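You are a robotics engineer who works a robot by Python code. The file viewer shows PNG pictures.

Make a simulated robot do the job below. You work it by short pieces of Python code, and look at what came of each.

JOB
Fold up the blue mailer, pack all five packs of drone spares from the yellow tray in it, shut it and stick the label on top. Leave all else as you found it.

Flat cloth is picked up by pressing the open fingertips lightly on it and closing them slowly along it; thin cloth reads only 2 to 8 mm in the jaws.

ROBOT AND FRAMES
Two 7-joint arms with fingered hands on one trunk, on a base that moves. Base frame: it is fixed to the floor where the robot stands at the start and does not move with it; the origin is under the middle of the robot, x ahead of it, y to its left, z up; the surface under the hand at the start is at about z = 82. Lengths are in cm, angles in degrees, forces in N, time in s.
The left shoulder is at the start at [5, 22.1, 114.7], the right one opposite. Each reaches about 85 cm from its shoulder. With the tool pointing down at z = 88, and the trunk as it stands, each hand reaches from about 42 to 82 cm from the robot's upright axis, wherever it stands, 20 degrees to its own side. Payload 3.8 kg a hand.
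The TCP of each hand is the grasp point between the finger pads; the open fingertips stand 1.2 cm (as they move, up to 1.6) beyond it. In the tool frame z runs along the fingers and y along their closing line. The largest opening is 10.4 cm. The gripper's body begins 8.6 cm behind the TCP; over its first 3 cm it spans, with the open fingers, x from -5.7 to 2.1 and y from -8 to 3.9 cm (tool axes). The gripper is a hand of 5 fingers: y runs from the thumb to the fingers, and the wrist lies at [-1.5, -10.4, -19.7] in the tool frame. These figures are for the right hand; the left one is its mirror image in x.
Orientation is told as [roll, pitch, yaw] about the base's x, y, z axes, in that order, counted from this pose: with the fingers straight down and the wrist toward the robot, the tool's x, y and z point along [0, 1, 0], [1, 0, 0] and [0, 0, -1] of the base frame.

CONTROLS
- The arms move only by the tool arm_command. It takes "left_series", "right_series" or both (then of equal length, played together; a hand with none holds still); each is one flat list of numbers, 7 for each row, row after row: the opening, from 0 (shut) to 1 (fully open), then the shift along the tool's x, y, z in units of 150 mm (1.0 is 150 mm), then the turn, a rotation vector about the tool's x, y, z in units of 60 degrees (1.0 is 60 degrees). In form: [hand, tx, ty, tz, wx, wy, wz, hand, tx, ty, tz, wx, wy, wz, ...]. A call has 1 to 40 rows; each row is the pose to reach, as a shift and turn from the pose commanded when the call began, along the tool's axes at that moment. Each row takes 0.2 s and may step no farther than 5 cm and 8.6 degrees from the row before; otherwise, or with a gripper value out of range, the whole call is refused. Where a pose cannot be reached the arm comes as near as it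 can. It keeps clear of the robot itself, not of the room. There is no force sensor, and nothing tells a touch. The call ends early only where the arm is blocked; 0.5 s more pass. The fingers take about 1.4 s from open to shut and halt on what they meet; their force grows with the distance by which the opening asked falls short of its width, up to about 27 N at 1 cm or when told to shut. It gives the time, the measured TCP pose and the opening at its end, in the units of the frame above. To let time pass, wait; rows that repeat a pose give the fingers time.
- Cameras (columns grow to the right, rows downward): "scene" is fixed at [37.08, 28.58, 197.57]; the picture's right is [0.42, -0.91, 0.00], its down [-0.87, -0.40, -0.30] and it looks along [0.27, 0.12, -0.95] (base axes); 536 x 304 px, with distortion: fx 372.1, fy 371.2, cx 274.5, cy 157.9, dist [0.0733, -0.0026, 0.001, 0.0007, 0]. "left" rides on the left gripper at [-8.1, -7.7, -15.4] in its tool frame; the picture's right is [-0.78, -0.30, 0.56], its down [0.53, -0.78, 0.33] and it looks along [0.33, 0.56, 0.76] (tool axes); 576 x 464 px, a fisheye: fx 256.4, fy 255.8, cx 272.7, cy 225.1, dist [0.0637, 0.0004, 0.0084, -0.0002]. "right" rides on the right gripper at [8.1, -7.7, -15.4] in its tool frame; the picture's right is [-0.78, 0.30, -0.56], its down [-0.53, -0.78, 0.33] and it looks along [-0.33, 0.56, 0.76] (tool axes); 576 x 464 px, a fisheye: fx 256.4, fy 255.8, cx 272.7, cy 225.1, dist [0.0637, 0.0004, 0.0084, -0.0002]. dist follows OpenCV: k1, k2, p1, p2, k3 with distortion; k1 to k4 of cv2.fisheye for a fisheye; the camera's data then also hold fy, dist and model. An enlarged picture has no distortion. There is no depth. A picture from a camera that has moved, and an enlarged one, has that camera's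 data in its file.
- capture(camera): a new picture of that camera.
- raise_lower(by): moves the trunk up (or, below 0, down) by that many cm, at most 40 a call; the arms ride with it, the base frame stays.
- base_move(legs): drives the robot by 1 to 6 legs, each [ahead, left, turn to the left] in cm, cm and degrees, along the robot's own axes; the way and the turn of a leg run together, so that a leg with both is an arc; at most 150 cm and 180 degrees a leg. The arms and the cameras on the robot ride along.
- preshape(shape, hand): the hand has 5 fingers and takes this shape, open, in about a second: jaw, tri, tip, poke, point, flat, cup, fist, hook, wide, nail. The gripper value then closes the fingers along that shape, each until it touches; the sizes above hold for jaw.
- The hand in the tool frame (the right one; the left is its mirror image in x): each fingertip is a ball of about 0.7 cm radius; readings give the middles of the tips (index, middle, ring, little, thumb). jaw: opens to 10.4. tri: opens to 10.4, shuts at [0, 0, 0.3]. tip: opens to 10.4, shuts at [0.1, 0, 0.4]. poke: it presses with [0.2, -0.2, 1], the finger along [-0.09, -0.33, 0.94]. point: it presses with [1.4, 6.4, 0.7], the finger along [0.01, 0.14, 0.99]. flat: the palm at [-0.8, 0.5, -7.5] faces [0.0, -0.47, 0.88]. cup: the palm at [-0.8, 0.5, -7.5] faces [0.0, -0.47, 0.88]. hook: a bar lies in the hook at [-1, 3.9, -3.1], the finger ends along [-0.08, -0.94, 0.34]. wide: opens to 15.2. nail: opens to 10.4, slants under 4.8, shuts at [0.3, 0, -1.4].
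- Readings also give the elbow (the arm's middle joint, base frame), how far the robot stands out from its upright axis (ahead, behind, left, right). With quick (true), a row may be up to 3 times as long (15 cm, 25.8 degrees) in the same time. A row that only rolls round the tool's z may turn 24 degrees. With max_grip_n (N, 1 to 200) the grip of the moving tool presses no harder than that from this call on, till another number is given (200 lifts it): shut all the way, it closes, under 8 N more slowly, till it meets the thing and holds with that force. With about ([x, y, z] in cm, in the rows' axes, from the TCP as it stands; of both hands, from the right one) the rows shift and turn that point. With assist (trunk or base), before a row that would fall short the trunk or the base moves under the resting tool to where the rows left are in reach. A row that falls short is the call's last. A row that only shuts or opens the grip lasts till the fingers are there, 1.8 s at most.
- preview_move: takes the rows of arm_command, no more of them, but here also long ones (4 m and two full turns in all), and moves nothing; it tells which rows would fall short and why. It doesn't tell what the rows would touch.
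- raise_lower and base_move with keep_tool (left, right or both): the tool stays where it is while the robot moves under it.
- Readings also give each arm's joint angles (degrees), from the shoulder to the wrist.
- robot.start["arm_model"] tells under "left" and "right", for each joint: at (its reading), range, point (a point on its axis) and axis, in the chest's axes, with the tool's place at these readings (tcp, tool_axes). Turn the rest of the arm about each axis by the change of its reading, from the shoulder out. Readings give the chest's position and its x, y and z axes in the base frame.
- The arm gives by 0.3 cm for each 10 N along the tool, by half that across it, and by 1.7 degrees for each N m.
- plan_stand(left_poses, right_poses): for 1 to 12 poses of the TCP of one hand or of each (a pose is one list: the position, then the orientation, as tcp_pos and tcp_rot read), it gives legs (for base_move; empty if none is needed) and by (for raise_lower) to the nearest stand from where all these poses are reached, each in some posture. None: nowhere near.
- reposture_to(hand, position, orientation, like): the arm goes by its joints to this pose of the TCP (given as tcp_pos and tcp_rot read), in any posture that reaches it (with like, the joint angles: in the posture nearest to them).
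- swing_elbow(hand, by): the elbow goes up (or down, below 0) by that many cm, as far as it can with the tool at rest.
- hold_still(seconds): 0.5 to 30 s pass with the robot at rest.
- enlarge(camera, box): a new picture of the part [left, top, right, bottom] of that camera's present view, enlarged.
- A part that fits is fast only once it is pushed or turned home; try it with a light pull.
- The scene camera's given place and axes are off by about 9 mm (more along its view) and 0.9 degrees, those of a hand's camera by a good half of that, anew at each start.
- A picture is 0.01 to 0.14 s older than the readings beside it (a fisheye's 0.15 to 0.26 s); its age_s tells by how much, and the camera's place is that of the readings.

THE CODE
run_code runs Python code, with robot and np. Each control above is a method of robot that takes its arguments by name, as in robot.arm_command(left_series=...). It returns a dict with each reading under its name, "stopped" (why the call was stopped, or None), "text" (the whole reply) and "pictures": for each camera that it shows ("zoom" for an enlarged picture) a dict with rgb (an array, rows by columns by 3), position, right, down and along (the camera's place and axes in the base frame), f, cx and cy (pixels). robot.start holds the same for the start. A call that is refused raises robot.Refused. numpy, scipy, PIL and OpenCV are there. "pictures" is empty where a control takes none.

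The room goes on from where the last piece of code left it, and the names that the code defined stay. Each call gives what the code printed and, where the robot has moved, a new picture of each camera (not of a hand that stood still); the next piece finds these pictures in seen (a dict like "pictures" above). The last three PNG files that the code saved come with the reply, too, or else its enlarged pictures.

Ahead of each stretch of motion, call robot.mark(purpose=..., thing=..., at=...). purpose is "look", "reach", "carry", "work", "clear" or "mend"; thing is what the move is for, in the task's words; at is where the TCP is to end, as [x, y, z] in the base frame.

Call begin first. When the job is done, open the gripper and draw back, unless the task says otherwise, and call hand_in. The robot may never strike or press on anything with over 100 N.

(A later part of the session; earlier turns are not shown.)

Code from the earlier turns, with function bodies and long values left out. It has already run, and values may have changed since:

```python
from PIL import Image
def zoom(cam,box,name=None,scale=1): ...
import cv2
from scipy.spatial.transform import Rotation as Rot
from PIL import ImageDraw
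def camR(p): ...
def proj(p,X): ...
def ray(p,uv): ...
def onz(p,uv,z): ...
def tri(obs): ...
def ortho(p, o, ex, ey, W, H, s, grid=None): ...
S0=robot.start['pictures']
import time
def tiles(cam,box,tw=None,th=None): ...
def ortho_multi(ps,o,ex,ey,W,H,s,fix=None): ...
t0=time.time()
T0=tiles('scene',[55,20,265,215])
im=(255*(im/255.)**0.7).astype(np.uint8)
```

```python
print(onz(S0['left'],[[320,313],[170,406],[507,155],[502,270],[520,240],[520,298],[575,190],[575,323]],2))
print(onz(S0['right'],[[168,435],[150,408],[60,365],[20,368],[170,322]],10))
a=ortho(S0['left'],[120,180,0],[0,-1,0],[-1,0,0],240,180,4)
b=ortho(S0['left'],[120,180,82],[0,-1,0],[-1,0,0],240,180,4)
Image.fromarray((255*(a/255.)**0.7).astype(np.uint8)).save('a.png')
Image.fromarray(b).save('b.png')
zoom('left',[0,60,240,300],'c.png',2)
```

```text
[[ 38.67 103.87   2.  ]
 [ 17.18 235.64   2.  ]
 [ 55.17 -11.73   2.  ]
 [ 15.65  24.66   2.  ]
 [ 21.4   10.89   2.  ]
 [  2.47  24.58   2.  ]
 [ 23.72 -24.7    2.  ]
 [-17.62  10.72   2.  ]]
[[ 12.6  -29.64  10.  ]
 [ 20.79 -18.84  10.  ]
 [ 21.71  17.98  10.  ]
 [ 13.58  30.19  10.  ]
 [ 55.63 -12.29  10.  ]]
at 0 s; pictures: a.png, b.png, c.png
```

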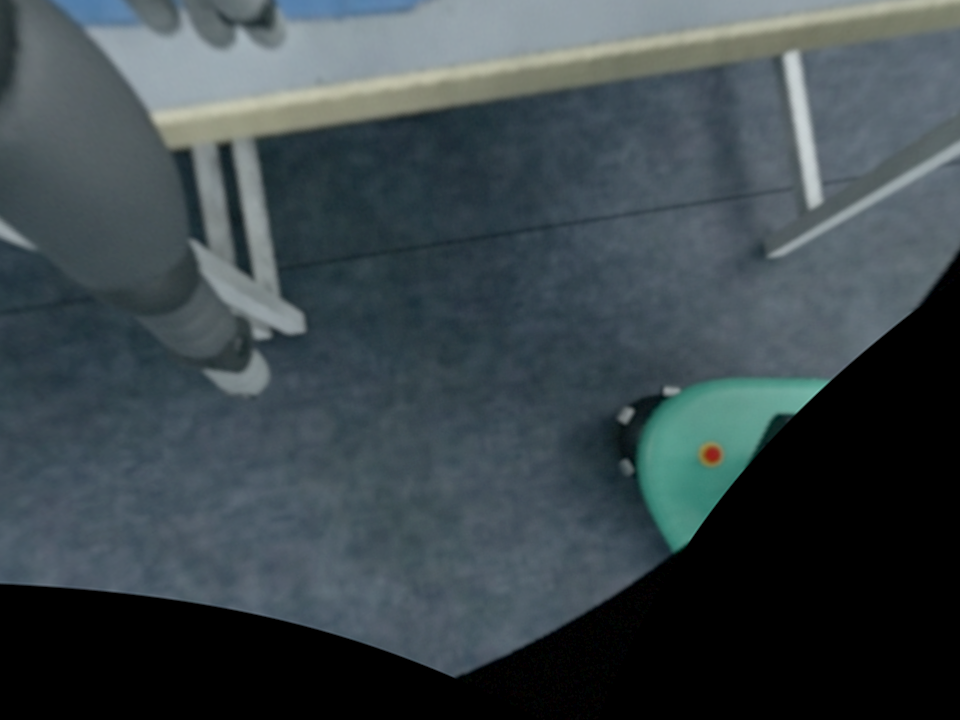

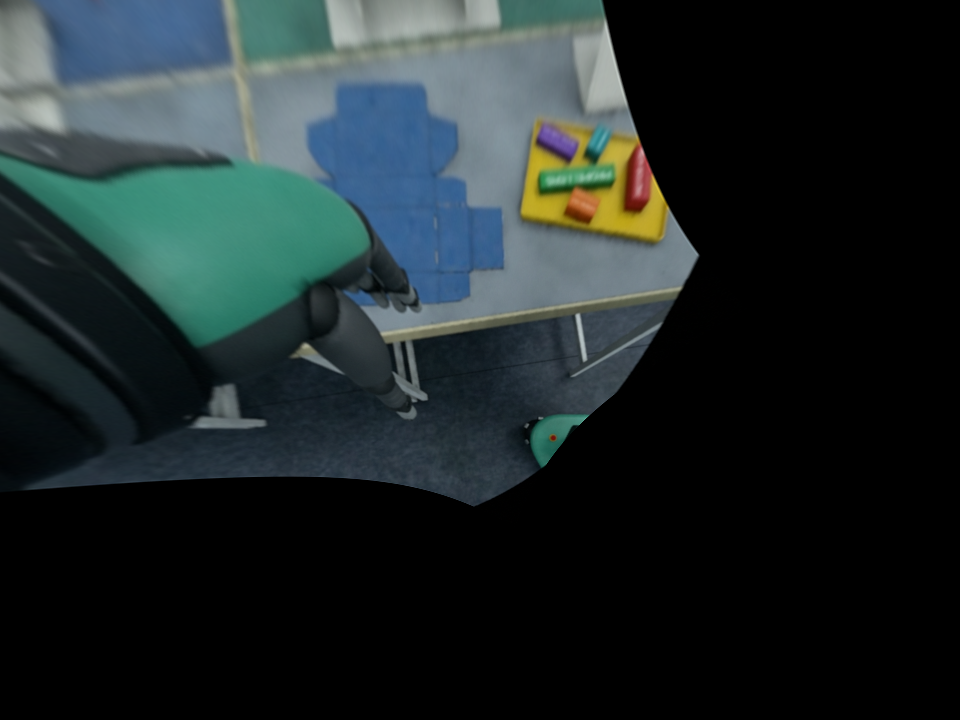

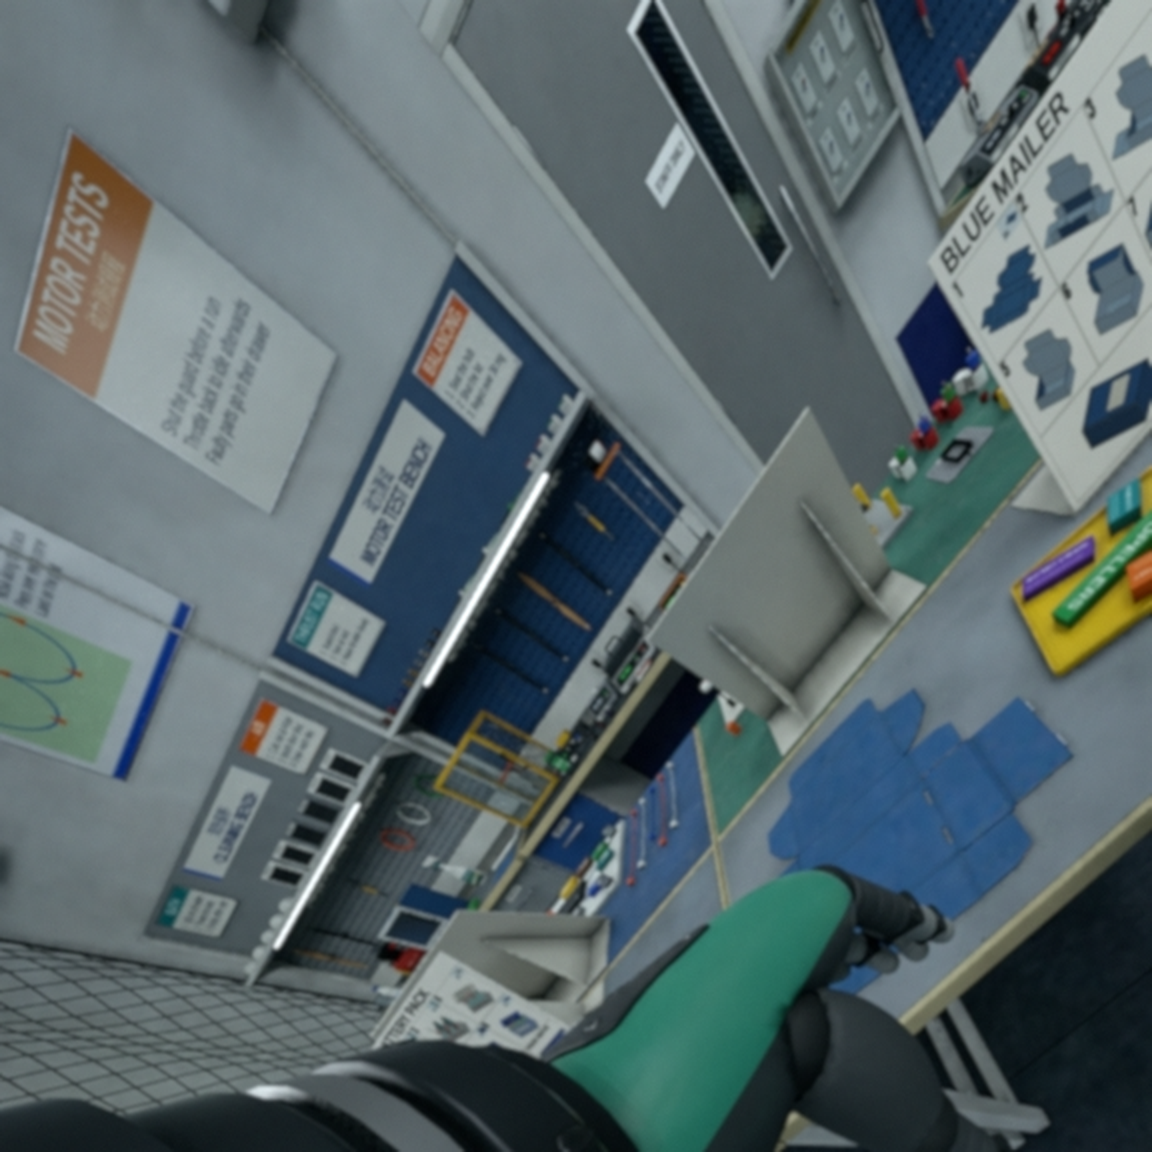

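```python
from scipy.optimize import least_squares
from scipy.spatial.transform import Slerp
R0=np.array([[0,1,0],[1,0,0],[0,0,-1.]]).T
def RM(rpy): return Rot.from_euler('xyz',rpy,degrees=True).as_matrix()@R0
def RPY(R): return Rot.from_matrix(R@R0.T).as_euler('xyz',degrees=True)
def rot(ax,deg):
    ax={'x':[1,0,0],'y':[0,1,0],'z':[0,0,1]}[ax] if isinstance(ax,str) else ax
    ax=np.array(ax,float); return Rot.from_rotvec(ax/np.linalg.norm(ax)*np.radians(deg)).as_matrix()
last=dict(robot.start)
def meas(h,r=None):
    r=r or last; return np.array(r[h+'_tcp_pos'],float),RM(r[h+'_tcp_rot'])
CMD={}
def sync(h,g=None):
    p,R=meas(h); CMD[h]=[p,R,g if g is not None else (CMD[h][2] if h in CMD else 1.0)]
sync('left');sync('right')
def upd(r):
    for k,v in r.items():
        if k!='pictures': last[k]=v
    return r
def show(r=None,tips=False):
    r=r or last
    print('t',r.get('t'),'stopped',r.get('stopped'))
    for h in('left','right'):
        p,R=meas(h,r); c=CMD[h]
        print(h,p,np.array(r[h+'_tcp_rot']),'w',r[h+'_grip_width'],r[h+'_shape'],'err',p-c[0],round(np.degrees(Rot.from_matrix(R@c[1].T).magnitude()),1),'q',np.round(r[h+'_joint angles']).astype(int).tolist())
        if tips: print('   tips',r[h+'_fingertips'])
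AM=robot.start['arm_model']
def fk(h,q,full=False):
    m=AM[h]; R=np.eye(3); t=np.zeros(3); pts=[]
    for i in range(7):
        a=np.array(m['axis'][i]); p=np.array(m['point'][i]); pts.append(R@p+t)
        Ri=Rot.from_rotvec(a/np.linalg.norm(a)*np.radians(q[i]-m['at'][i])).as_matrix()
        t=t+R@(p-Ri@p); R=R@Ri
    P=R@np.array(m['tcp'])+t; Rt=R@np.array(m['tool_axes']).T
    return (P,Rt,np.array(pts)) if full else (P,Rt)
def chest(r=None):
    r=r or last; return np.array(r['chest position'],float),np.array(r['chest axes'],float).T
def ik(h,P,R,q0=None,ch=None,w=0.002):
    cp,cR=ch or chest(); Pc=cR.T@(np.array(P)-cp); Rc=cR.T@R
    rg=np.array(AM[h]['range']); q0=np.clip(np.array(q0 if q0 is not None else last[h+'_joint angles'],float),rg[:,0]+2.1,rg[:,1]-2.1)
    def f(q):
        p,r=fk(h,q); return np.r_[p-Pc,Rot.from_matrix(r@Rc.T).as_rotvec()*20,w*(q-q0)]
    s=least_squares(f,q0,bounds=(rg[:,0]+2,rg[:,1]-2),max_nfev=60)
    return s.x,np.linalg.norm(s.fun[:6])
VIEWS=[]
def keep(cam,ps,tag=''): VIEWS.append(dict(cam=cam,ps=ps,tag=tag,pose=(meas(cam) if cam!='scene' else None)))
keep('left',tiles('left',[160,0,460,250]),'start')
keep('right',tiles('right',[0,10,330,340],140,113),'start')
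T1=tiles('scene',[240,90,490,290])
print(ik('right',*meas('right')),len(VIEWS[0]['ps']),len(VIEWS[1]['ps']),len(T1))
im=ortho_multi(T1,[98,55,84],[0,-1,0],[-1,0,0],78,48,15)
Image.fromarray((255*(im/255.)**0.8).astype(np.uint8)).save('a.png')
```

```text
(array([  90.59,   22.53,  -68.48,  101.4 , -129.85,   98.11, -112.01]), np.float64(5.7921322486347005e-06)) 9 12 12
at 0 s; pictures: a.png
```

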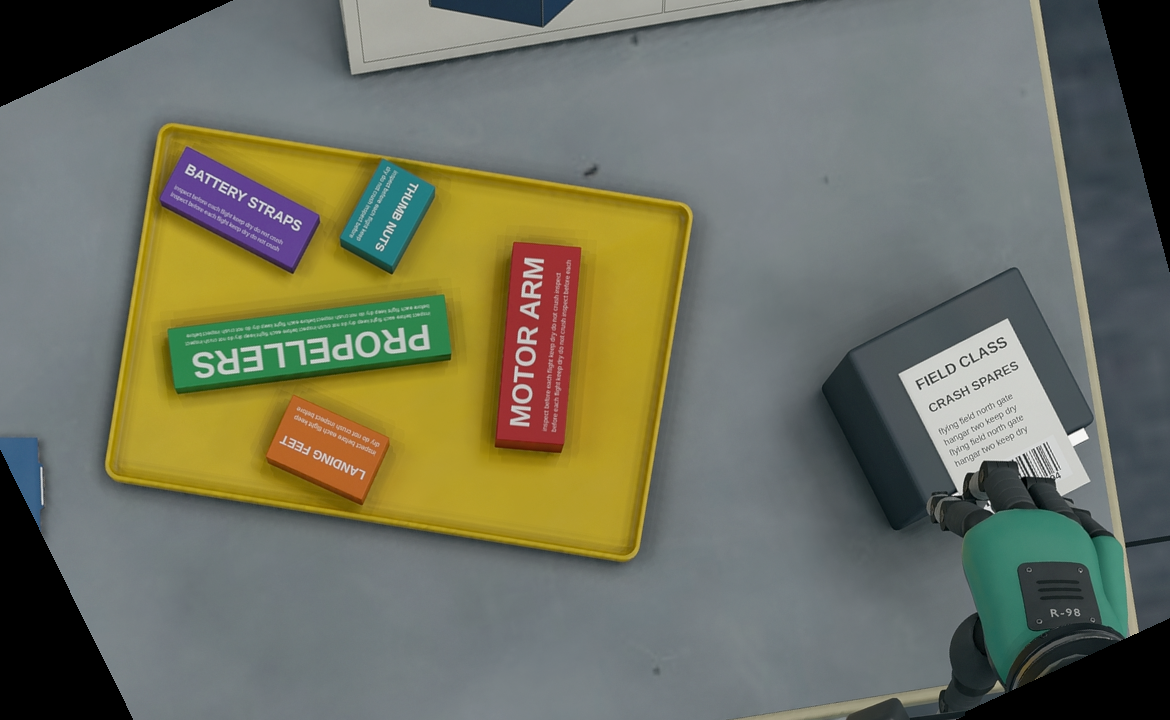

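```python
def ang(Ra,Rb): return np.degrees(Rot.from_matrix(Ra.T@Rb).magnitude())
def seg(a,b,n=None,v=3.5,w=7.5):
    if n is None: n=max(1,int(np.ceil(max(np.linalg.norm(np.array(b[0])-a[0])/v,ang(a[1],b[1])/w))))
    sl=Slerp([0,1],Rot.from_matrix([a[1],b[1]]))
    return [[np.array(a[0])+(np.array(b[0])-np.array(a[0]))*k/n,sl(k/n).as_matrix(),a[2]+(b[2]-a[2])*k/n] for k in range(1,n+1)]
def path(h,wps,start=None):
    # wps: (pos,R or None,g or None[,speed cm/row])
    cur=start or CMD[h]; rows=[]
    for w in wps:
        b=[np.array(w[0],float) if w[0] is not None else cur[0],w[1] if w[1] is not None else cur[1],w[2] if len(w)>2 and w[2] is not None else cur[2]]
        rows+=seg(cur,b,v=w[3] if len(w)>3 else 3.5); cur=b
    return rows
def series(h,rows):
    p0,Rr,_=CMD[h]; out=[]
    for p,R,g in rows:
        out+=[float(np.clip(g,0,1))]+list(Rr.T@(p-p0)/15.)+list(np.degrees(Rot.from_matrix(Rr.T@R).as_rotvec())/60.)
    return [float(x) for x in out]
def pad(L,Rr):
    n=max(len(L or []),len(Rr or []))
    f=lambda r: None if r is None else list(r)+[r[-1]]*(n-len(r))
    return f(L),f(Rr),n
def play(left=None,right=None,quiet=False,**kw):
    L,Rr,n=pad(left,right)
    for i in range(0,n,40):
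        a={}
        if L: a['left_series']=series('left',L[i:i+40])
        if Rr: a['right_series']=series('right',Rr[i:i+40])
        r=upd(robot.arm_command(**a,**kw))
        if L: CMD['left']=list(L[i:i+40][-1])
        if Rr: CMD['right']=list(Rr[i:i+40][-1])
        if r['stopped']: print('STOPPED',r['text']); break
    if not quiet: show(r)
    return r
def preview(left=None,right=None):
    L,Rr,n=pad(left,right); a={}
    idx=np.unique(np.round(np.linspace(0,n-1,min(n,40))).astype(int))
    if L: a['left_series']=series('left',[L[i] for i in idx])
    if Rr: a['right_series']=series('right',[Rr[i] for i in idx])
    r=robot.preview_move(**a); print(r['text']); return r
robot.mark(purpose='reach',thing='blue mailer',at=[55,84,103])
r=upd(robot.base_move(legs=[[1.5,82,1.8]])); print(r['text']); sync('left');sync('right')
```

```text
t: 5.5
left_tcp_pos: [19.4, 150.08, 103.22]
left_tcp_rot: [0.0, 0.0, 1.2]
left_grip_width: 10.36
left_shape: jaw
left_fingertips: [[-0.61, 5.74, 0.31], [1.1, 5.94, 0.43], [2.78, 5.93, 0.03], [4.33, 5.72, -1.93], [-0.02, -5.87, 0.19]]
left_joint angles: [-44.8, 52.6, 96.0, 90.2, 90.0, -96.1, -37.2]
left_elbow: [-8.04, 129.05, 105.71]
right_tcp_pos: [53.91, 83.36, 103.15]
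right_tcp_rot: [0.1, 0.0, 1.2]
right_grip_width: 10.37
right_shape: jaw
right_fingertips: [[0.56, 5.79, 0.33], [-1.09, 5.92, 0.38], [-2.73, 5.85, -0.01], [-4.29, 5.75, -1.97], [0.02, -5.85, 0.2]]
right_joint angles: [90.6, 22.7, -68.3, 101.5, -129.7, 98.1, -112.2]
right_elbow: [34.14, 51.87, 111.84]
trunk travel left (down, up): [-22.5, 23.1]
robot x, y, heading: [0.76, 82.25, 1.0]
stands out: [60.9, 32.0, 74.2, 37.7]
chest position: [1.63, 82.12, 115.31]
chest axes: [[0.9898, 0.0213, -0.1409], [-0.0215, 0.9998, 0.0006], [0.1409, 0.0025, 0.99]]
at 6 s; pictures: scene, right, left
```

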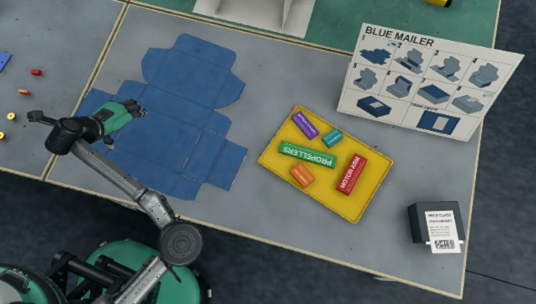

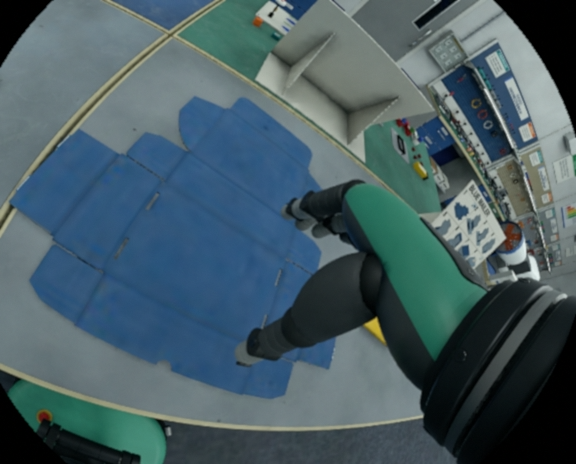

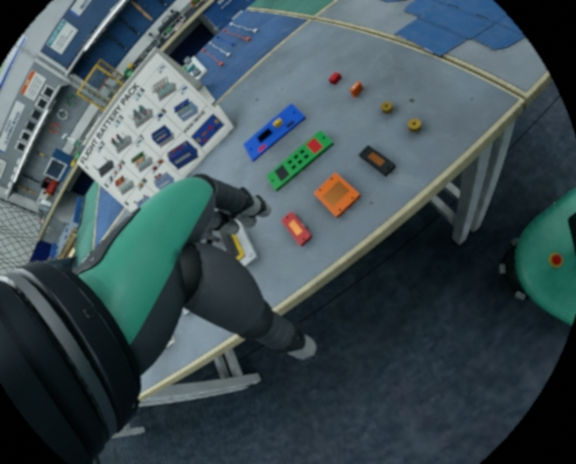

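```python
keep('right',tiles('right',[0,60,350,410],140,113),'atbox')
keep('left',tiles('left',[300,0,560,150],140,113),'atbox')
T2=tiles('scene',[0,0,140,200])
T3=tiles('scene',[390,190,490,270])
def px2w(i,j): return np.array([104-j/18,115-i/18,82.3])
featpx={'tuckL':(395,88),'tuckR':(768,75),'dustL1':(252,271),'dustL2':(255,376),'dustR1':(919,246),'dustR2':(923,354),'bearL':(232,538),'bearR':(958,510),
'flapLb':(81,662),'flapLf':(90,935),'flapRb':(1118,625),'flapRf':(1128,900),'fearL':(248,1048),'fearR':(975,1024),'notch':(612,1055),
'slotLb':(381,710),'slotLf':(387,866),'slotRb':(818,694),'slotRf':(824,851),'cutLb':(235,642),'cutRb':(965,620),'cutLf':(242,945),'cutRf':(978,918),'lidL':(376,215),'lidR':(792,203)}
feats={k:px2w(*v) for k,v in featpx.items()}
def blue(im):
    f=im.astype(np.float32); return cv2.GaussianBlur((f[...,2]-f[...,0])/(f[...,2]+f[...,0]+20),(0,0),1.0)
def patch(ps,X,S,s=20,fix=None):
    qs=[p for p in ps if (lambda uv:(-120<uv[0]<p['rgb'].shape[1]+120) and (-120<uv[1]<p['rgb'].shape[0]+120))(proj(fix(p) if fix else p,X)[0])]
    if not qs: return None
    return ortho_multi(qs,[X[0]+S/2,X[1]+S/2,X[2]],[0,-1,0],[-1,0,0],S,S,s,fix)
OBS=[]
def match(vi,S=5,search=3,fix=None,pred=None):
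    V=VIEWS[vi]; out=[]
    for k,X in feats.items():
        a=patch(T0,X,S); Xp=X if pred is None else pred(X); b=patch(V['ps'],Xp,S+2*search,fix=fix)
        if b is None: continue
        res=cv2.matchTemplate(blue(b),blue(a),cv2.TM_CCOEFF_NORMED); _,mx,_,loc=cv2.minMaxLoc(res)
        Y=Xp+np.array([-(loc[1]/20-search),-(loc[0]/20-search),0])
        out.append((k,mx,Y,Y-X))
    return out
MM=[match(i) for i in range(4)]
for i in range(4):
    print(i,VIEWS[i]['cam'])
    for k,mx,Y,d in MM[i]:
        if mx>0.85: print('  ',k,round(mx,2),d[:2])
```

```text
0 left
   tuckL 0.99 [-1.6   1.75]
   tuckR 1.0 [-2.2  1.7]
   dustL1 0.99 [-1.25  1.8 ]
   dustL2 1.0 [-1.2  1.8]
   dustR1 1.0 [-2.2  1.7]
   dustR2 1.0 [-2.25  1.75]
   bearR 1.0 [-1.9   1.65]
   flapLf 0.85 [-1.9   0.95]
   flapRb 1.0 [-1.85  1.85]
   flapRf 0.99 [-1.45  1.8 ]
   fearR 0.99 [-1.15  1.6 ]
   slotRb 0.97 [-1.65  1.6 ]
   slotRf 1.0 [-1.4  1.6]
   cutRb 0.99 [-1.75  1.7 ]
   cutRf 0.98 [-1.4   1.65]
   lidL 0.99 [-1.45  1.7 ]
   lidR 1.0 [-2.15  1.7 ]
1 right
   tuckR 0.99 [0.05 3.  ]
   dustR1 0.97 [-0.1   2.95]
   dustR2 0.96 [-0.5   2.65]
   cutRb 0.96 [-0.05  2.1 ]
   lidR 0.99 [-0.05  2.9 ]
2 right
   tuckL 1.0 [-0.65  1.65]
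   tuckR 1.0 [-0.9  1.4]
   dustL1 1.0 [-0.75  1.75]
   dustL2 1.0 [-0.9   1.75]
   bearL 1.0 [-0.95  1.75]
   bearR 1.0 [-1.25  1.35]
   flapLb 0.99 [-1.    1.95]
   flapLf 0.99 [-1.15  1.9 ]
   flapRf 1.0 [-1.25  1.5 ]
   fearL 1.0 [-1.2  1.7]
   fearR 1.0 [-1.15  1.45]
   notch 1.0 [-1.2  1.5]
   slotLb 0.98 [-1.1   1.65]
   slotLf 0.98 [-1.2   1.65]
   slotRb 0.98 [-1.25  1.45]
   cutLb 0.99 [-1.05  1.75]
   cutLf 1.0 [-1.2   1.75]
   cutRf 0.88 [-1.25  1.4 ]
   lidL 1.0 [-0.75  1.65]
   lidR 1.0 [-1.05  1.4 ]
3 left
   dustL2 0.96 [-3.    2.95]
   dustR2 0.92 [ 3.  -2.1]
   bearL 0.98 [-3.   2.5]
   bearR 1.0 [ 2.45 -0.6 ]
   flapLb 0.95 [-2.9   2.45]
   flapLf 0.94 [-2.6   2.35]
   fearL 0.99 [-2.45  2.4 ]
   notch 0.96 [-1.   -2.25]
   slotLb 0.9 [-3.  3.]
   slotLf 0.92 [-2.7   2.95]
   slotRf 0.98 [ 2.4 -2.2]
   cutLb 0.98 [-2.95  2.55]
   cutLf 0.97 [-2.6   2.45]
at 6 s; pictures: 085_zoom.png, 086_zoom.png, 087_zoom.png
```

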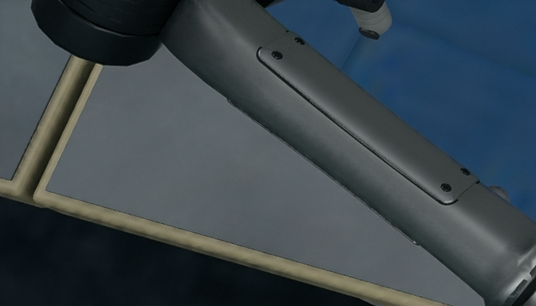

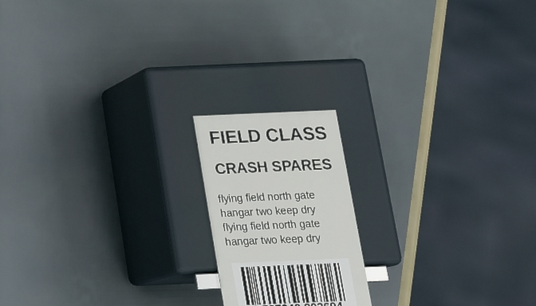

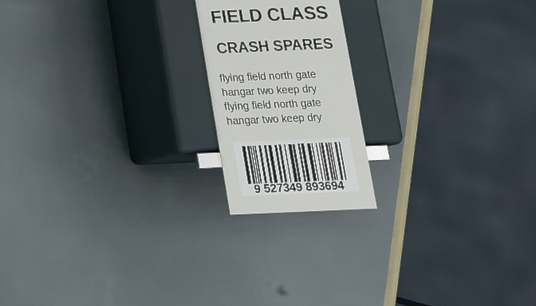

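```python
MM=[match(i,pred=lambda X,o=o:X+np.array(o),search=2) for i,o in enumerate([[-1.6,1.7,0],[-.2,2.7,0],[-1,1.6,0],[-2.8,2.6,0]])]
sc0={k:S0['scene'][k] for k in('position','right','down','along')}
def adj(p,d):
    # d: shift (cam axes, cm), rotvec (cam axes, deg)
    Rc=camR(p).T; Rn=Rc@Rot.from_rotvec(np.radians(d[3:6])).as_matrix()
    q=dict(p); q['position']=np.array(p['position'])+Rc@d[:3]; q['right'],q['down'],q['along']=Rn.T; return q
CAL={'scene':np.zeros(6),'left':np.zeros(6),'right':np.zeros(6)}
def unit(v): v=np.array(v,float); return v/np.linalg.norm(v)
def addobs(vi,res,names=None,fix=None):
    p=VIEWS[vi]['ps'][0]; q=fix(p) if fix else p
    for k,mx,Y,d in res:
        if mx>0.93 and (names is None or k in names):
            OBS.append((vi,k,camR(q)@unit(Y-np.array(q['position']))))
OBS=[]
addobs(0,MM[0]);addobs(1,MM[1],['tuckR','dustR1','dustR2','lidR']);addobs(2,MM[2]);addobs(3,MM[3],['dustL2','bearL','flapLb','flapLf','fearL','cutLb','cutLf','slotLf'])
fray={k:camR(sc0)@unit(X-np.array(sc0['position'])) for k,X in feats.items()}
EXTRA=[]  # functions(cal)->residuals
def solve(verbose=True,zprior=(82.3,0.6)):
    nv=len(VIEWS)
    def f(x):
        cal={'scene':x[:6],'left':x[6:12],'right':x[12:18]}; z=x[18]
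        s=adj(sc0,cal['scene']); r=[]
        P={}
        for k,d in fray.items():
            dw=camR(s).T@d; P[k]=s['position']+dw*(z-s['position'][2])/dw[2]
        C=[adj(adj(V['ps'][0],cal[V['cam']]),x[19+6*i:25+6*i]) for i,V in enumerate(VIEWS)]
        for vi,k,d in OBS:
            e=camR(C[vi])@unit(P[k]-C[vi]['position']); r+=list((e-d)/0.0012)
        r+=list(x[:6]/np.array([.5,.5,.9,.5,.5,.5]))+list(x[6:18]/np.array([.3,.3,.4,.3,.3,.3]*2))+[(z-zprior[0])/zprior[1]]
        r+=list(x[19:]/np.array([.05,.05,.05,.07,.07,.07]*nv))
        for g in EXTRA: r+=list(g(cal))
        f.P=P
        return np.array(r)
    x0=np.zeros(19+6*nv); x0[18]=82.3
    s=least_squares(f,x0,loss='soft_l1'); f(s.x); sd=np.sqrt(np.diag(np.linalg.inv(s.jac.T@s.jac)))
    for i,k in enumerate(('scene','left','right')): CAL[k]=s.x[6*i:6*i+6]; print(k,CAL[k],'sd',sd[6*i:6*i+6])
    print('z',s.x[18],sd[18],'rms',np.sqrt(np.mean(s.fun[:3*len(OBS)]**2)*1.5)); print(s.x[19:].reshape(-1,6))
    return f.P,s.x[18]
FP,ZT=solve()
for k in FP: print(k,FP[k])
```

```text
scene [-0.14  0.63  1.12  0.2  -0.92 -0.3 ] sd [0.31 0.35 0.42 0.12 0.15 0.1 ]
left [-0.08 -0.08 -0.22  0.19  0.19 -0.69] sd [0.23 0.23 0.3  0.13 0.12 0.12]
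right [-0.02 -0.07  0.2  -0.06 -0.11 -0.55] sd [0.22 0.23 0.29 0.11 0.12 0.09]
z 82.42750907450784 0.26722583999039445 rms 0.520463767676455
[[ 0.01  0.02 -0.   -0.02  0.02  0.02]
 [ 0.01 -0.01  0.01 -0.01  0.02  0.03]
 [-0.01  0.01 -0.01  0.01 -0.03 -0.05]
 [-0.01 -0.02  0.    0.03 -0.01 -0.03]]
tuckL [97.54 94.91 82.43]
tuckR [98.3  74.19 82.43]
dustL1 [ 87.41 102.8   82.43]
dustL2 [ 81.61 102.58  82.43]
dustR1 [88.92 65.75 82.43]
dustR2 [82.98 65.48 82.43]
bearL [ 72.64 103.79  82.43]
bearR [74.4  63.46 82.43]
flapLb [ 65.73 112.18  82.43]
flapLf [ 50.62 111.55  82.43]
flapRb [68.13 54.57 82.43]
flapRf [53.01 53.88 82.43]
fearL [ 44.43 102.67  82.43]
fearR [46.11 62.27 82.43]
notch [44.23 82.38 82.43]
slotLb [63.19 95.4  82.43]
slotLf [54.57 94.99 82.43]
slotRb [64.23 71.12 82.43]
slotRf [55.58 70.71 82.43]
cutLb [ 66.89 103.58  82.43]
cutRb [68.35 63.02 82.43]
cutLf [ 50.13 103.05  82.43]
cutRf [51.95 62.15 82.43]
lidL [90.52 95.91 82.43]
lidR [91.26 72.8  82.43]
at 6 s; pictures: none, as the robot has not moved
```

```python
FX={k:(lambda p,k=k:adj(p,CAL[k])) for k in CAL}
BOX=dict(o=np.array([59.39,83.05,82.4]),th=2.42)
def B(u,v,z=0): return BOX['o']+rot('z',BOX['th'])@np.array([u,v,z],float)
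def toB(X): return (np.array(X,float)-BOX['o'])@rot('z',BOX['th'])
def RB(roll=0,pitch=0,yaw=0): return rot('z',BOX['th'])@RM([roll,pitch,yaw])
def topview(ps,cam,u1,v1,W,H,s,z=0,grid=2,name='a.png',gamma=0.7):
    Rz=rot('z',BOX['th']); im=ortho_multi(ps,B(u1,v1,z),-Rz[:,1],-Rz[:,0],W,H,s,FX[cam])
    I=Image.fromarray((255*(im/255.)**gamma).astype(np.uint8)); d=ImageDraw.Draw(I)
    if grid:
        for u in np.arange(np.ceil((u1-H)/grid)*grid,u1,grid):
            d.text((2,(u1-u)*s-5),'%g'%u,fill=(255,255,0))
            for v in np.arange(np.ceil((v1-W)/grid)*grid,v1,grid):
                x,y=(v1-v)*s,(u1-u)*s; d.line([x-2,y,x+2,y],fill=(255,255,0)); d.line([x,y-2,x,y+2],fill=(255,255,0))
        for v in np.arange(np.ceil((v1-W)/grid)*grid,v1,grid): d.text(((v1-v)*s-5,2),'%g'%v,fill=(255,255,0))
    if name: I.save(name)
    return I
topview(T0,'scene',41,31,62,59,20)
robot.mark(purpose='reach',thing="mailer's front wall",at=list(B(-14,-5,1)))
r=upd(robot.preshape(shape='nail',hand='right')); show(r,True)
zoom('right',[220,160,380,290],'b.png',1.5)
zoom('right',[210,290,330,386],'c.png',1.5)
```

```text
t 6.4 stopped None
left [ 19.29 150.21 103.23] [0.  0.  1.2] w 10.36 jaw err [-0.11  0.13  0.01] 0.0 q [-45, 52, 96, 90, 90, -96, -37]
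   tips [[-0.61, 5.74, 0.31], [1.1, 5.94, 0.43], [2.78, 5.93, 0.03], [4.33, 5.72, -1.93], [-0.02, -5.87, 0.19]]
right [ 53.85  83.34 103.21] [0.1 0.  1.2] w 10.33 nail err [-0.06 -0.02  0.06] 0.0 q [91, 23, -68, 101, -130, 98, -112]
   tips [[0.14, 5.88, 0.24], [-0.94, -0.25, -4.32], [-2.48, -0.8, -5.08], [-3.75, -0.86, -5.64], [0.02, -5.85, 0.2]]
at 6 s; pictures: scene, a.png, b.png, c.png
```

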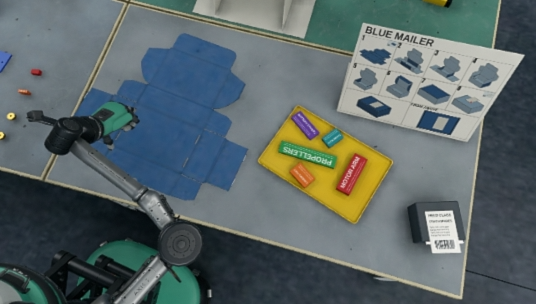

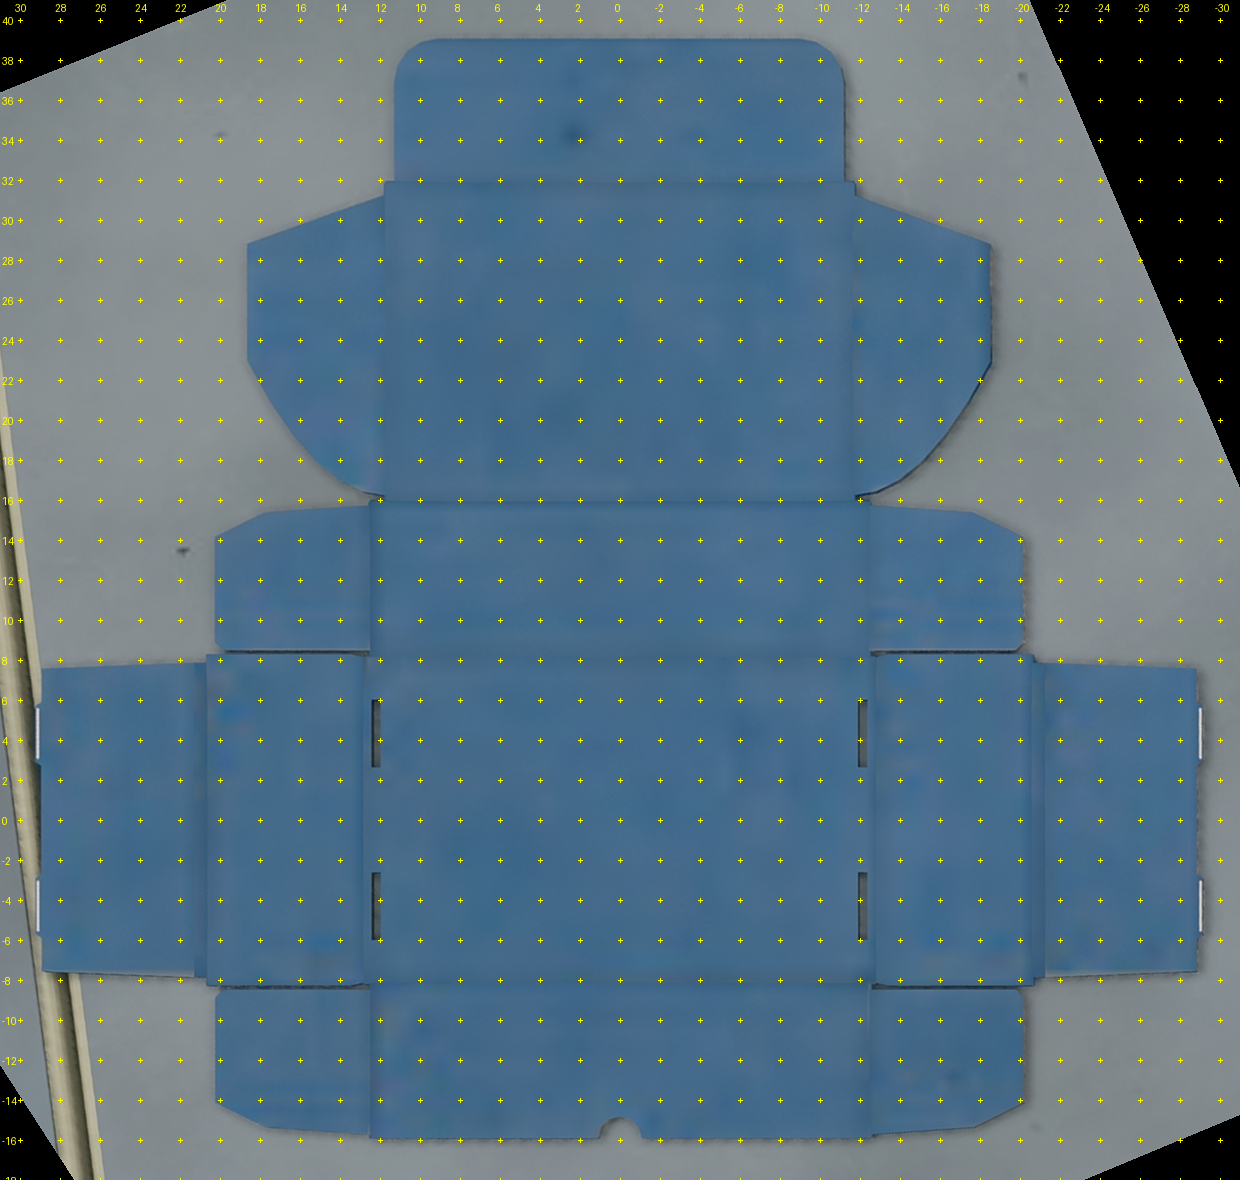

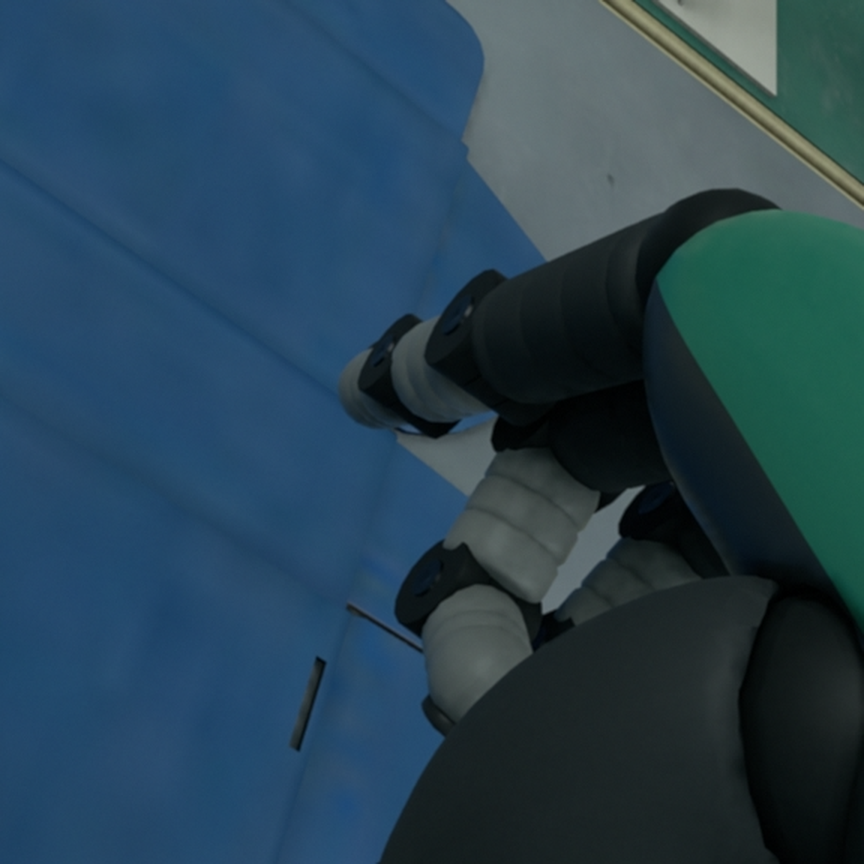

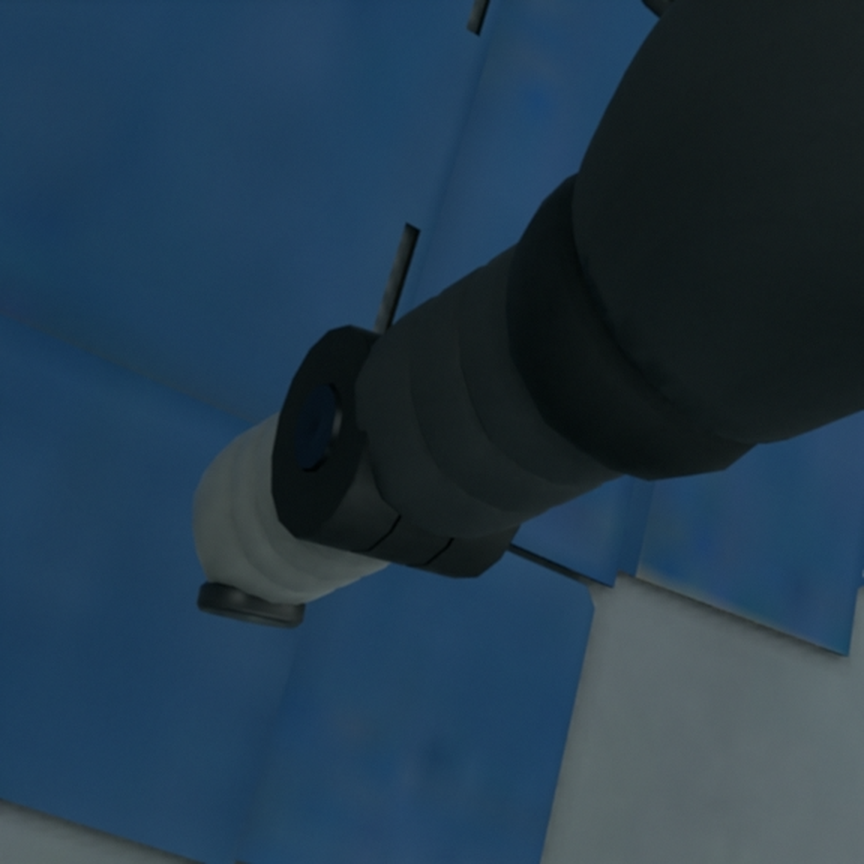

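```python
BOX['o']=B(0.03,0.05,0)
def at(tipw,R,tip): return np.array(tipw)-R@np.array(tip)
def ikpath(h,rows,q0=None,ch=None,every=1,pr=True):
    q=q0 if q0 is not None else last[h+'_joint angles']; out=[]
    for i,(p,R,g) in enumerate(rows):
        if i%every and i!=len(rows)-1: continue
        q,e=ik(h,p,R,q,ch); out.append((q,e))
    cp,cR=ch or chest()
    if pr: print(h,'max err %.2f'%max(e for q,e in out),'end q',np.round(q).astype(int).tolist(),'elbow',cp+cR@fk(h,q,True)[2][3])
    return q
TH=np.array([0.02,-5.85,0.2])
RL=RB(0,0,-70); pL=B(2.5,7,1.05+4)
rowsL=path('left',[([40,118,103],RB(0,0,-35),0.7),(pL,RL,0.5)])
ikpath('left',rowsL)
for pit in(-35,-45,-55):
  for yaw in (0,20):
    RR=RB(0,0,yaw)@rot('x',0); RR=rot('z',BOX['th']+yaw)@RM([0,pit,0])
    rowsR=path('right',[(at(B(-17.5,-7,4),RR,TH),RR,1.0)]); print(pit,yaw); ikpath('right',rowsR)
def RY(yaw,pit=0,roll=0): return rot('z',BOX['th']+yaw)@RM([roll,pit,0])
RR=RY(10,-45); rowsR=path('right',[(at(B(-17.5,-7,4),RR,TH),RR,1.0)])
preview(rowsL,rowsR);
```

```text
left max err 3.83 end q [-64, 145, 52, 85, 138, -28, -48] elbow [ 29.43 119.74 120.65]
-35 0
right max err 0.78 end q [128, 14, -145, 136, -162, 88, -35] elbow [ 32.26  55.14 126.95]
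-35 20
right max err 4.87 end q [137, 15, -145, 137, -162, 71, -43] elbow [ 30.18  54.82 130.53]
-45 0
right max err 1.88 end q [125, 7, -145, 135, -162, 102, -30] elbow [ 33.31  58.83 125.53]
-45 20
right max err 6.34 end q [134, 4, -145, 139, -162, 89, -32] elbow [ 31.16  60.4  129.89]
-55 0
right max err 3.00 end q [121, 2, -145, 134, -162, 113, -27] elbow [ 33.91  61.4  123.92]
-55 20
right max err 7.49 end q [130, -2, -145, 139, -162, 104, -26] elbow [ 31.92  63.66 128.13]
left hand would fall short: row 22 (row 22: joint 1, 2 at its end (1 is at the shoulder); short by 3.3 cm and 3.0 degrees; another posture of the arm reaches the last pose; with assist the robot looks for a place from which the rows are in reach)
right hand would fall short: row 6, 7, 8, 9, 10, 11, 12, 13, 14, 15, 16, 17, 18, 19, 20, 21, 22 (row 6: joint 3, 5 at its end (1 is at the shoulder); short by 1.9 cm and 5.0 degrees; another posture of the arm reaches the last pose; with assist the robot looks for a place from which the rows are in reach)
left fingertips at the last pose, as now bent (base frame): [[63.2, 84.7, 87.2], [64.8, 85.3, 87.1], [66.4, 85.8, 87.5], [67.7, 86.7, 89.4], [59.3, 95.8, 87.3]]
right fingertips at the last pose, as now bent (base frame): [[50.3, 77.2, 94.7], [43.1, 74.6, 93.6], [42.6, 72.9, 93.8], [42.4, 71.6, 94.1], [42.2, 75.3, 86.5]]
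at 6 s; pictures: scene
```

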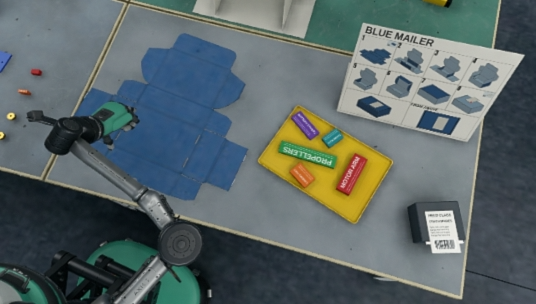

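```python
for h in('left','right'):
    P,Rt,pts=fk(h,np.zeros(7),True); print(h,P,'\n',Rt.T,'\n',pts)
def fkfast_setup(h):
    m=AM[h]; A=np.array([unit(a) for a in m['axis']]); return A,np.array(m['point']),np.array(m['at']),np.array(m['tcp']),np.array(m['tool_axes']).T
FS={h:fkfast_setup(h) for h in('left','right')}
def rod(a,t):
    K=np.array([[0,-a[2],a[1]],[a[2],0,-a[0]],[-a[1],a[0],0]]); return np.eye(3)+np.sin(t)*K+(1-np.cos(t))*K@K
def fkj(h,q):
    A,Pp,q0,tcp,TA=FS[h]; R=np.eye(3); t=np.zeros(3); pts=np.zeros((7,3)); ax=np.zeros((7,3))
    for i in range(7):
        pts[i]=R@Pp[i]+t; ax[i]=R@A[i]; Ri=rod(A[i],np.radians(q[i]-q0[i])); t=t+R@(Pp[i]-Ri@Pp[i]); R=R@Ri
    P=R@tcp+t; return P,R@TA,pts,np.r_[np.cross(ax,P-pts).T,ax.T*20]*np.pi/180
RG=np.array(AM['left']['range']); QM=RG.mean(1); QH=(RG[:,1]-RG[:,0])/2
def ik(h,P,R,q0=None,ch=None,it=40,center=0.15):
    cp,cR=ch or chest(); Pc=cR.T@(np.array(P)-cp); Rc=cR.T@R
    q=np.array(q0 if q0 is not None else last[h+'_joint angles'],float)
    for k in range(it):
        p,r,pts,J=fkj(h,q); e=np.r_[Pc-p,Rot.from_matrix(Rc@r.T).as_rotvec()*20]
        g=-((q-QM)/QH)**5*center*60*(k<it-8)
        free=np.ones(7,bool)
        for _ in range(3):
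            Jf=J*free; Ji=Jf.T@np.linalg.inv(Jf@Jf.T+1e-4*np.eye(6)); dq=Ji@e+(np.eye(7)-Ji@Jf)@(g*free)
            bad=((q>=RG[:,1]-2.01)&(dq>0))|((q<=RG[:,0]+2.01)&(dq<0))
            if not (bad&free).any(): break
            free&=~bad
        dq*=min(1,20/max(1e-9,abs(dq).max())); q=np.clip(q+dq,RG[:,0]+2,RG[:,1]-2)
    p,r,pts,J=fkj(h,q); return q,np.linalg.norm(np.r_[Pc-p,Rot.from_matrix(Rc@r.T).as_rotvec()*20])
rng=np.random.default_rng(0)
def branches(h,P,R,ch=None,n=25,pr=True):
    sol=[]; cp,cR=ch or chest()
    for i in range(n):
        q,e=ik(h,P,R,QM+QH*rng.uniform(-.9,.9,7),ch,it=70,center=0.4)
        if e<0.1 and all(abs(q-s).max()>35 for s in sol): sol.append(q)
    sol.sort(key=lambda q:-(QH-abs(q-QM)).min())
    if pr:
        for q in sol: print('   ',np.round(q).astype(int).tolist(),'margin %d'%(QH-abs(q-QM)).min(),'elbow',(cp+cR@fkj(h,q)[2][3]).round())
    return sol
print('L hold'); branches('left',pL,RL)
for nm,p,R in[('front',B(-17.5,-7,0),RY(10,-45)),('front30',B(-17.5,-7,0),RY(35,-40)),('side',B(0,-29,0),RY(80,-35)),('down',B(0,-7,6),RY(0,0)),('down70',B(0,-7,6),RY(70,0))]:
    print(nm); branches('right',at(p,R,TH),R)
```

```text
left [  0.47  20.59 -84.01] 
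 [[ 0.   1.  -0. ]
 [ 0.8 -0.  -0.6]
 [-0.6  0.  -0.8]] 
 [[  3.98  15.19   0.03]
 [  3.98  22.09   0.03]
 [  3.99  22.09  -8.74]
 [  6.96  22.1  -29.18]
 [  4.    22.1  -39.67]
 [  4.    22.09 -61.97]
 [  4.    22.1  -67.47]]
right [  0.45 -20.62 -84.  ] 
 [[-0.   1.   0. ]
 [ 0.8  0.  -0.6]
 [-0.6  0.  -0.8]] 
 [[  3.98 -15.22   0.02]
 [  3.98 -22.13   0.02]
 [  3.98 -22.13  -8.74]
 [  6.95 -22.12 -29.18]
 [  3.99 -22.13 -39.67]
 [  3.98 -22.13 -61.97]
 [  3.98 -22.12 -67.47]]
L hold
    [72, 27, -59, 69, 84, -67, -38] margin 47 elbow [ 30. 116. 104.]
    [92, 31, -94, 69, -69, 52, 140] margin 32 elbow [ 31. 117. 112.]
front
    [10, 44, -49, 132, -46, -52, 75] margin 11 elbow [ 9. 42. 92.]
    [-16, 12, -24, 132, -33, -28, 32] margin 11 elbow [-3. 55. 87.]
    [23, 50, -62, 132, 135, 59, -97] margin 11 elbow [13. 40. 95.]
    [-27, -21, -13, 132, -161, 23, 136] margin 2 elbow [-7. 71. 91.]
front30
    [-13, -4, -6, 130, -137, 47, 134] margin 13 elbow [-2. 62. 86.]
    [64, 65, -96, 130, 143, 35, -79] margin 13 elbow [ 19.  35. 106.]
    [34, 62, -64, 130, -28, -28, 81] margin 13 elbow [ 15.  36. 101.]
    [4, 46, -31, 130, 5, -24, 31] margin 13 elbow [ 8. 40. 93.]
    [-7, 24, -17, 130, 32, -31, -13] margin 13 elbow [ 2. 49. 88.]
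    [-64, 138, 28, 130, 138, 57, -43] margin 2 elbow [ 29.  42. 119.]
    [-2, 37, -24, 130, -162, 25, -169] margin 2 elbow [ 5. 43. 91.]
side
    [73, 39, -72, 34, -29, 83, 77] margin 32 elbow [ 29.  44. 105.]
    [60, 29, -19, 34, 104, -93, -95] margin 21 elbow [ 29.  47. 101.]
    [90, 7, 126, 35, 124, 107, 55] margin 8 elbow [ 34.  55. 109.]
    [93, 35, -135, 34, -156, -82, -118] margin 7 elbow [ 31.  46. 110.]
down
    [100, 27, -103, 79, -120, 58, -116] margin 43 elbow [ 34.  50. 115.]
    [70, 22, -59, 80, 34, -76, 46] margin 38 elbow [ 32.  52. 103.]
down70
    [75, 21, -61, 66, 83, -68, -36] margin 43 elbow [ 33.  53. 105.]
    [94, 25, -94, 66, -69, 52, 142] margin 30 elbow [ 34.  51. 112.]
at 6 s; pictures: none, as the robot has not moved
```

```python
def jpath(h,q1,n=10):
    q0=np.array(last[h+'_joint angles']); cp,cR=chest()
    for s in np.linspace(0,1,n+1):
        p,r,pts,_=fkj(h,q0+(q1-q0)*s); print('  tcp',(cp+cR@p).round(),'wrist',(cp+cR@pts[5]).round(),'elbow',(cp+cR@pts[3]).round())
RR=RY(25,-40); pR=at(B(-19,-7,9),RR,TH)
qR,e=ik('right',pR,RR,[20,44,-49,132,-20,-45,60]); print(qR,e); jpath('right',qR)
RL=RY(-70); pL=B(2.5,12,12)
qL,e=ik('left',pL,RL,[72,27,-59,69,84,-67,-38]); print(qL,e); jpath('left',qL)
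for yaw in(0,15,25):
  for pit in(-30,-40,-50):
    R_=RY(yaw,pit); q=qR
    o=[]
    for u,z in[(-17,0),(-12,6),(-5,6)]:
        q,e=ik('right',at(B(u,-7,z),R_,TH),R_,q); o.append((np.round(q).astype(int).tolist(),round(e,1)))
    print(yaw,pit,o)
```

```text
[ 31.23  59.21 -51.03 142.    -9.3  -45.93  65.62] 1.5921829107672043
  tcp [ 54.  83. 103.] wrist [ 43.  82. 123.] elbow [ 34.  52. 112.]
  tcp [ 50.  89. 101.] wrist [ 43.  80. 120.] elbow [ 33.  50. 109.]
  tcp [ 45.  94. 102.] wrist [ 43.  78. 117.] elbow [ 32.  48. 107.]
  tcp [ 42.  96. 105.] wrist [ 42.  76. 115.] elbow [ 30.  47. 105.]
  tcp [ 41.  96. 109.] wrist [ 41.  74. 112.] elbow [ 28.  45. 103.]
  tcp [ 42.  95. 112.] wrist [ 39.  73. 110.] elbow [ 26.  43. 101.]
  tcp [ 45.  92. 113.] wrist [ 37.  71. 108.] elbow [ 24.  42. 100.]
  tcp [ 47.  88. 111.] wrist [ 35.  70. 106.] elbow [ 22.  40. 100.]
  tcp [ 49.  84. 107.] wrist [ 33.  68. 105.] elbow [19. 39. 99.]
  tcp [ 48.  81. 101.] wrist [ 31.  67. 104.] elbow [17. 38. 99.]
  tcp [46. 78. 95.] wrist [ 28.  66. 103.] elbow [ 15.  36. 100.]
[ 78.14  33.53 -57.55  72.01  89.7  -74.42 -38.25] 2.9145737453151976e-14
  tcp [ 19. 150. 103.] wrist [  9. 152. 123.] elbow [ -8. 129. 106.]
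  tcp [ 24. 148.  97.] wrist [ 13. 152. 116.] elbow [ -6. 129. 102.]
  tcp [ 29. 144.  91.] wrist [ 18. 152. 109.] elbow [ -2. 128.  99.]
  tcp [ 36. 138.  88.] wrist [ 25. 149. 104.] elbow [  1. 127.  96.]
  tcp [ 42. 131.  86.] wrist [ 32. 145. 101.] elbow [  6. 126.  95.]
  tcp [ 48. 124.  86.] wrist [ 40. 139. 100.] elbow [ 11. 125.  95.]
  tcp [ 53. 116.  87.] wrist [ 47. 132. 101.] elbow [ 15. 124.  95.]
  tcp [ 56. 109.  89.] wrist [ 52. 125. 104.] elbow [ 20. 123.  97.]
  tcp [ 58. 102.  91.] wrist [ 56. 118. 107.] elbow [ 24. 121. 100.]
  tcp [60. 98. 93.] wrist [ 58. 111. 111.] elbow [ 27. 120. 103.]
  tcp [61. 95. 94.] wrist [ 59. 105. 114.] elbow [ 30. 119. 107.]
0 -30 [([22, 37, -52, 131, -25, -73, 64], np.float64(0.0)), ([30, 30, -44, 128, -14, -76, 53], np.float64(0.0)), ([37, 25, -43, 114, -10, -69, 50], np.float64(0.0))]
0 -40 [([14, 37, -52, 131, -42, -66, 70], np.float64(0.0)), ([22, 30, -44, 130, -29, -67, 57], np.float64(0.0)), ([30, 25, -41, 117, -23, -61, 54], np.float64(0.0))]
0 -50 [([9, 37, -52, 129, -60, -61, 79], np.float64(0.0)), ([15, 31, -45, 130, -45, -60, 65], np.float64(0.0)), ([24, 26, -42, 117, -39, -54, 63], np.float64(0.0))]
15 -30 [([27, 48, -55, 132, -13, -57, 63], np.float64(0.0)), ([38, 44, -50, 129, 2, -61, 55], np.float64(0.0)), ([45, 38, -50, 114, 7, -55, 50], np.float64(0.0))]
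15 -40 [([18, 48, -52, 132, -32, -50, 72], np.float64(0.0)), ([29, 45, -48, 131, -14, -53, 61], np.float64(0.0)), ([37, 39, -48, 117, -8, -47, 56], np.float64(0.0))]
15 -50 [([9, 47, -49, 131, -54, -44, 84], np.float64(0.0)), ([19, 44, -45, 131, -34, -45, 70], np.float64(0.0)), ([29, 38, -44, 118, -27, -39, 66], np.float64(0.0))]
25 -30 [([31, 53, -56, 131, -6, -46, 59], np.float64(0.0)), ([43, 50, -54, 127, 11, -50, 51], np.float64(0.0)), ([51, 43, -55, 113, 18, -44, 44], np.float64(0.0))]
25 -40 [([20, 54, -52, 132, -26, -38, 71], np.float64(0.0)), ([34, 52, -51, 130, -6, -41, 61], np.float64(0.0)), ([43, 46, -53, 116, 2, -36, 55], np.float64(0.0))]
25 -50 [([7, 51, -44, 130, -52, -30, 86], np.float64(0.0)), ([22, 51, -45, 130, -28, -33, 73], np.float64(0.0)), ([33, 45, -47, 117, -20, -28, 67], np.float64(0.0))]
at 6 s; pictures: none, as the robot has not moved
```

```python
def repost(h,p,R,like):
    r=upd(robot.reposture_to(hand=h,position=[float(x) for x in p],orientation=[float(x) for x in RPY(R)],like=[float(x) for x in like]))
    CMD[h]=[np.array(p,float),R,CMD[h][2]]; show(r); return r
RR=RY(10,-42); pR=at(B(-14,-8,10),RR,TH)
qR,e=ik('right',pR,RR,[25,44,-49,132,-20,-55,60]); print(qR,e)
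robot.mark(purpose='reach',thing="mailer's front wall",at=list(pR))
repost('right',pR,RR,qR)
RL=RY(-70); pL=B(2.5,12,14)
qL,e=ik('left',pL,RL,qL)
robot.mark(purpose='reach',thing="mailer's floor panel",at=list(pL))
repost('left',pL,RL,qL);
```

```text
[ 25.73  43.66 -43.02 138.98 -16.16 -62.51  58.2 ] 3.409936776706116e-14
t 10.4 stopped None
left [ 19.31 150.21 103.23] [0.  0.  1.2] w 10.36 jaw err [-0.09  0.13  0.01] 0.0 q [-45, 52, 96, 90, 90, -96, -37]
right [49.97 75.48 96.27] [  0.2 -42.2  12.2] w 10.41 nail err [ 0.08  0.08 -0.19] 0.3 q [47, 54, -64, 139, -16, -67, 76]
t 14.8 stopped None
left [61.48 95.15 96.31] [ -0.2  -0.2 -67.5] w 10.38 jaw err [ 0.07 -0.05 -0.09] 0.3 q [79, 33, -55, 72, 89, -77, -38]
right [49.94 75.47 96.26] [  0.  -42.2  12.6] w 10.41 nail err [ 0.05  0.07 -0.2 ] 0.3 q [47, 54, -64, 139, -16, -66, 76]
at 15 s; pictures: scene, right, left
```

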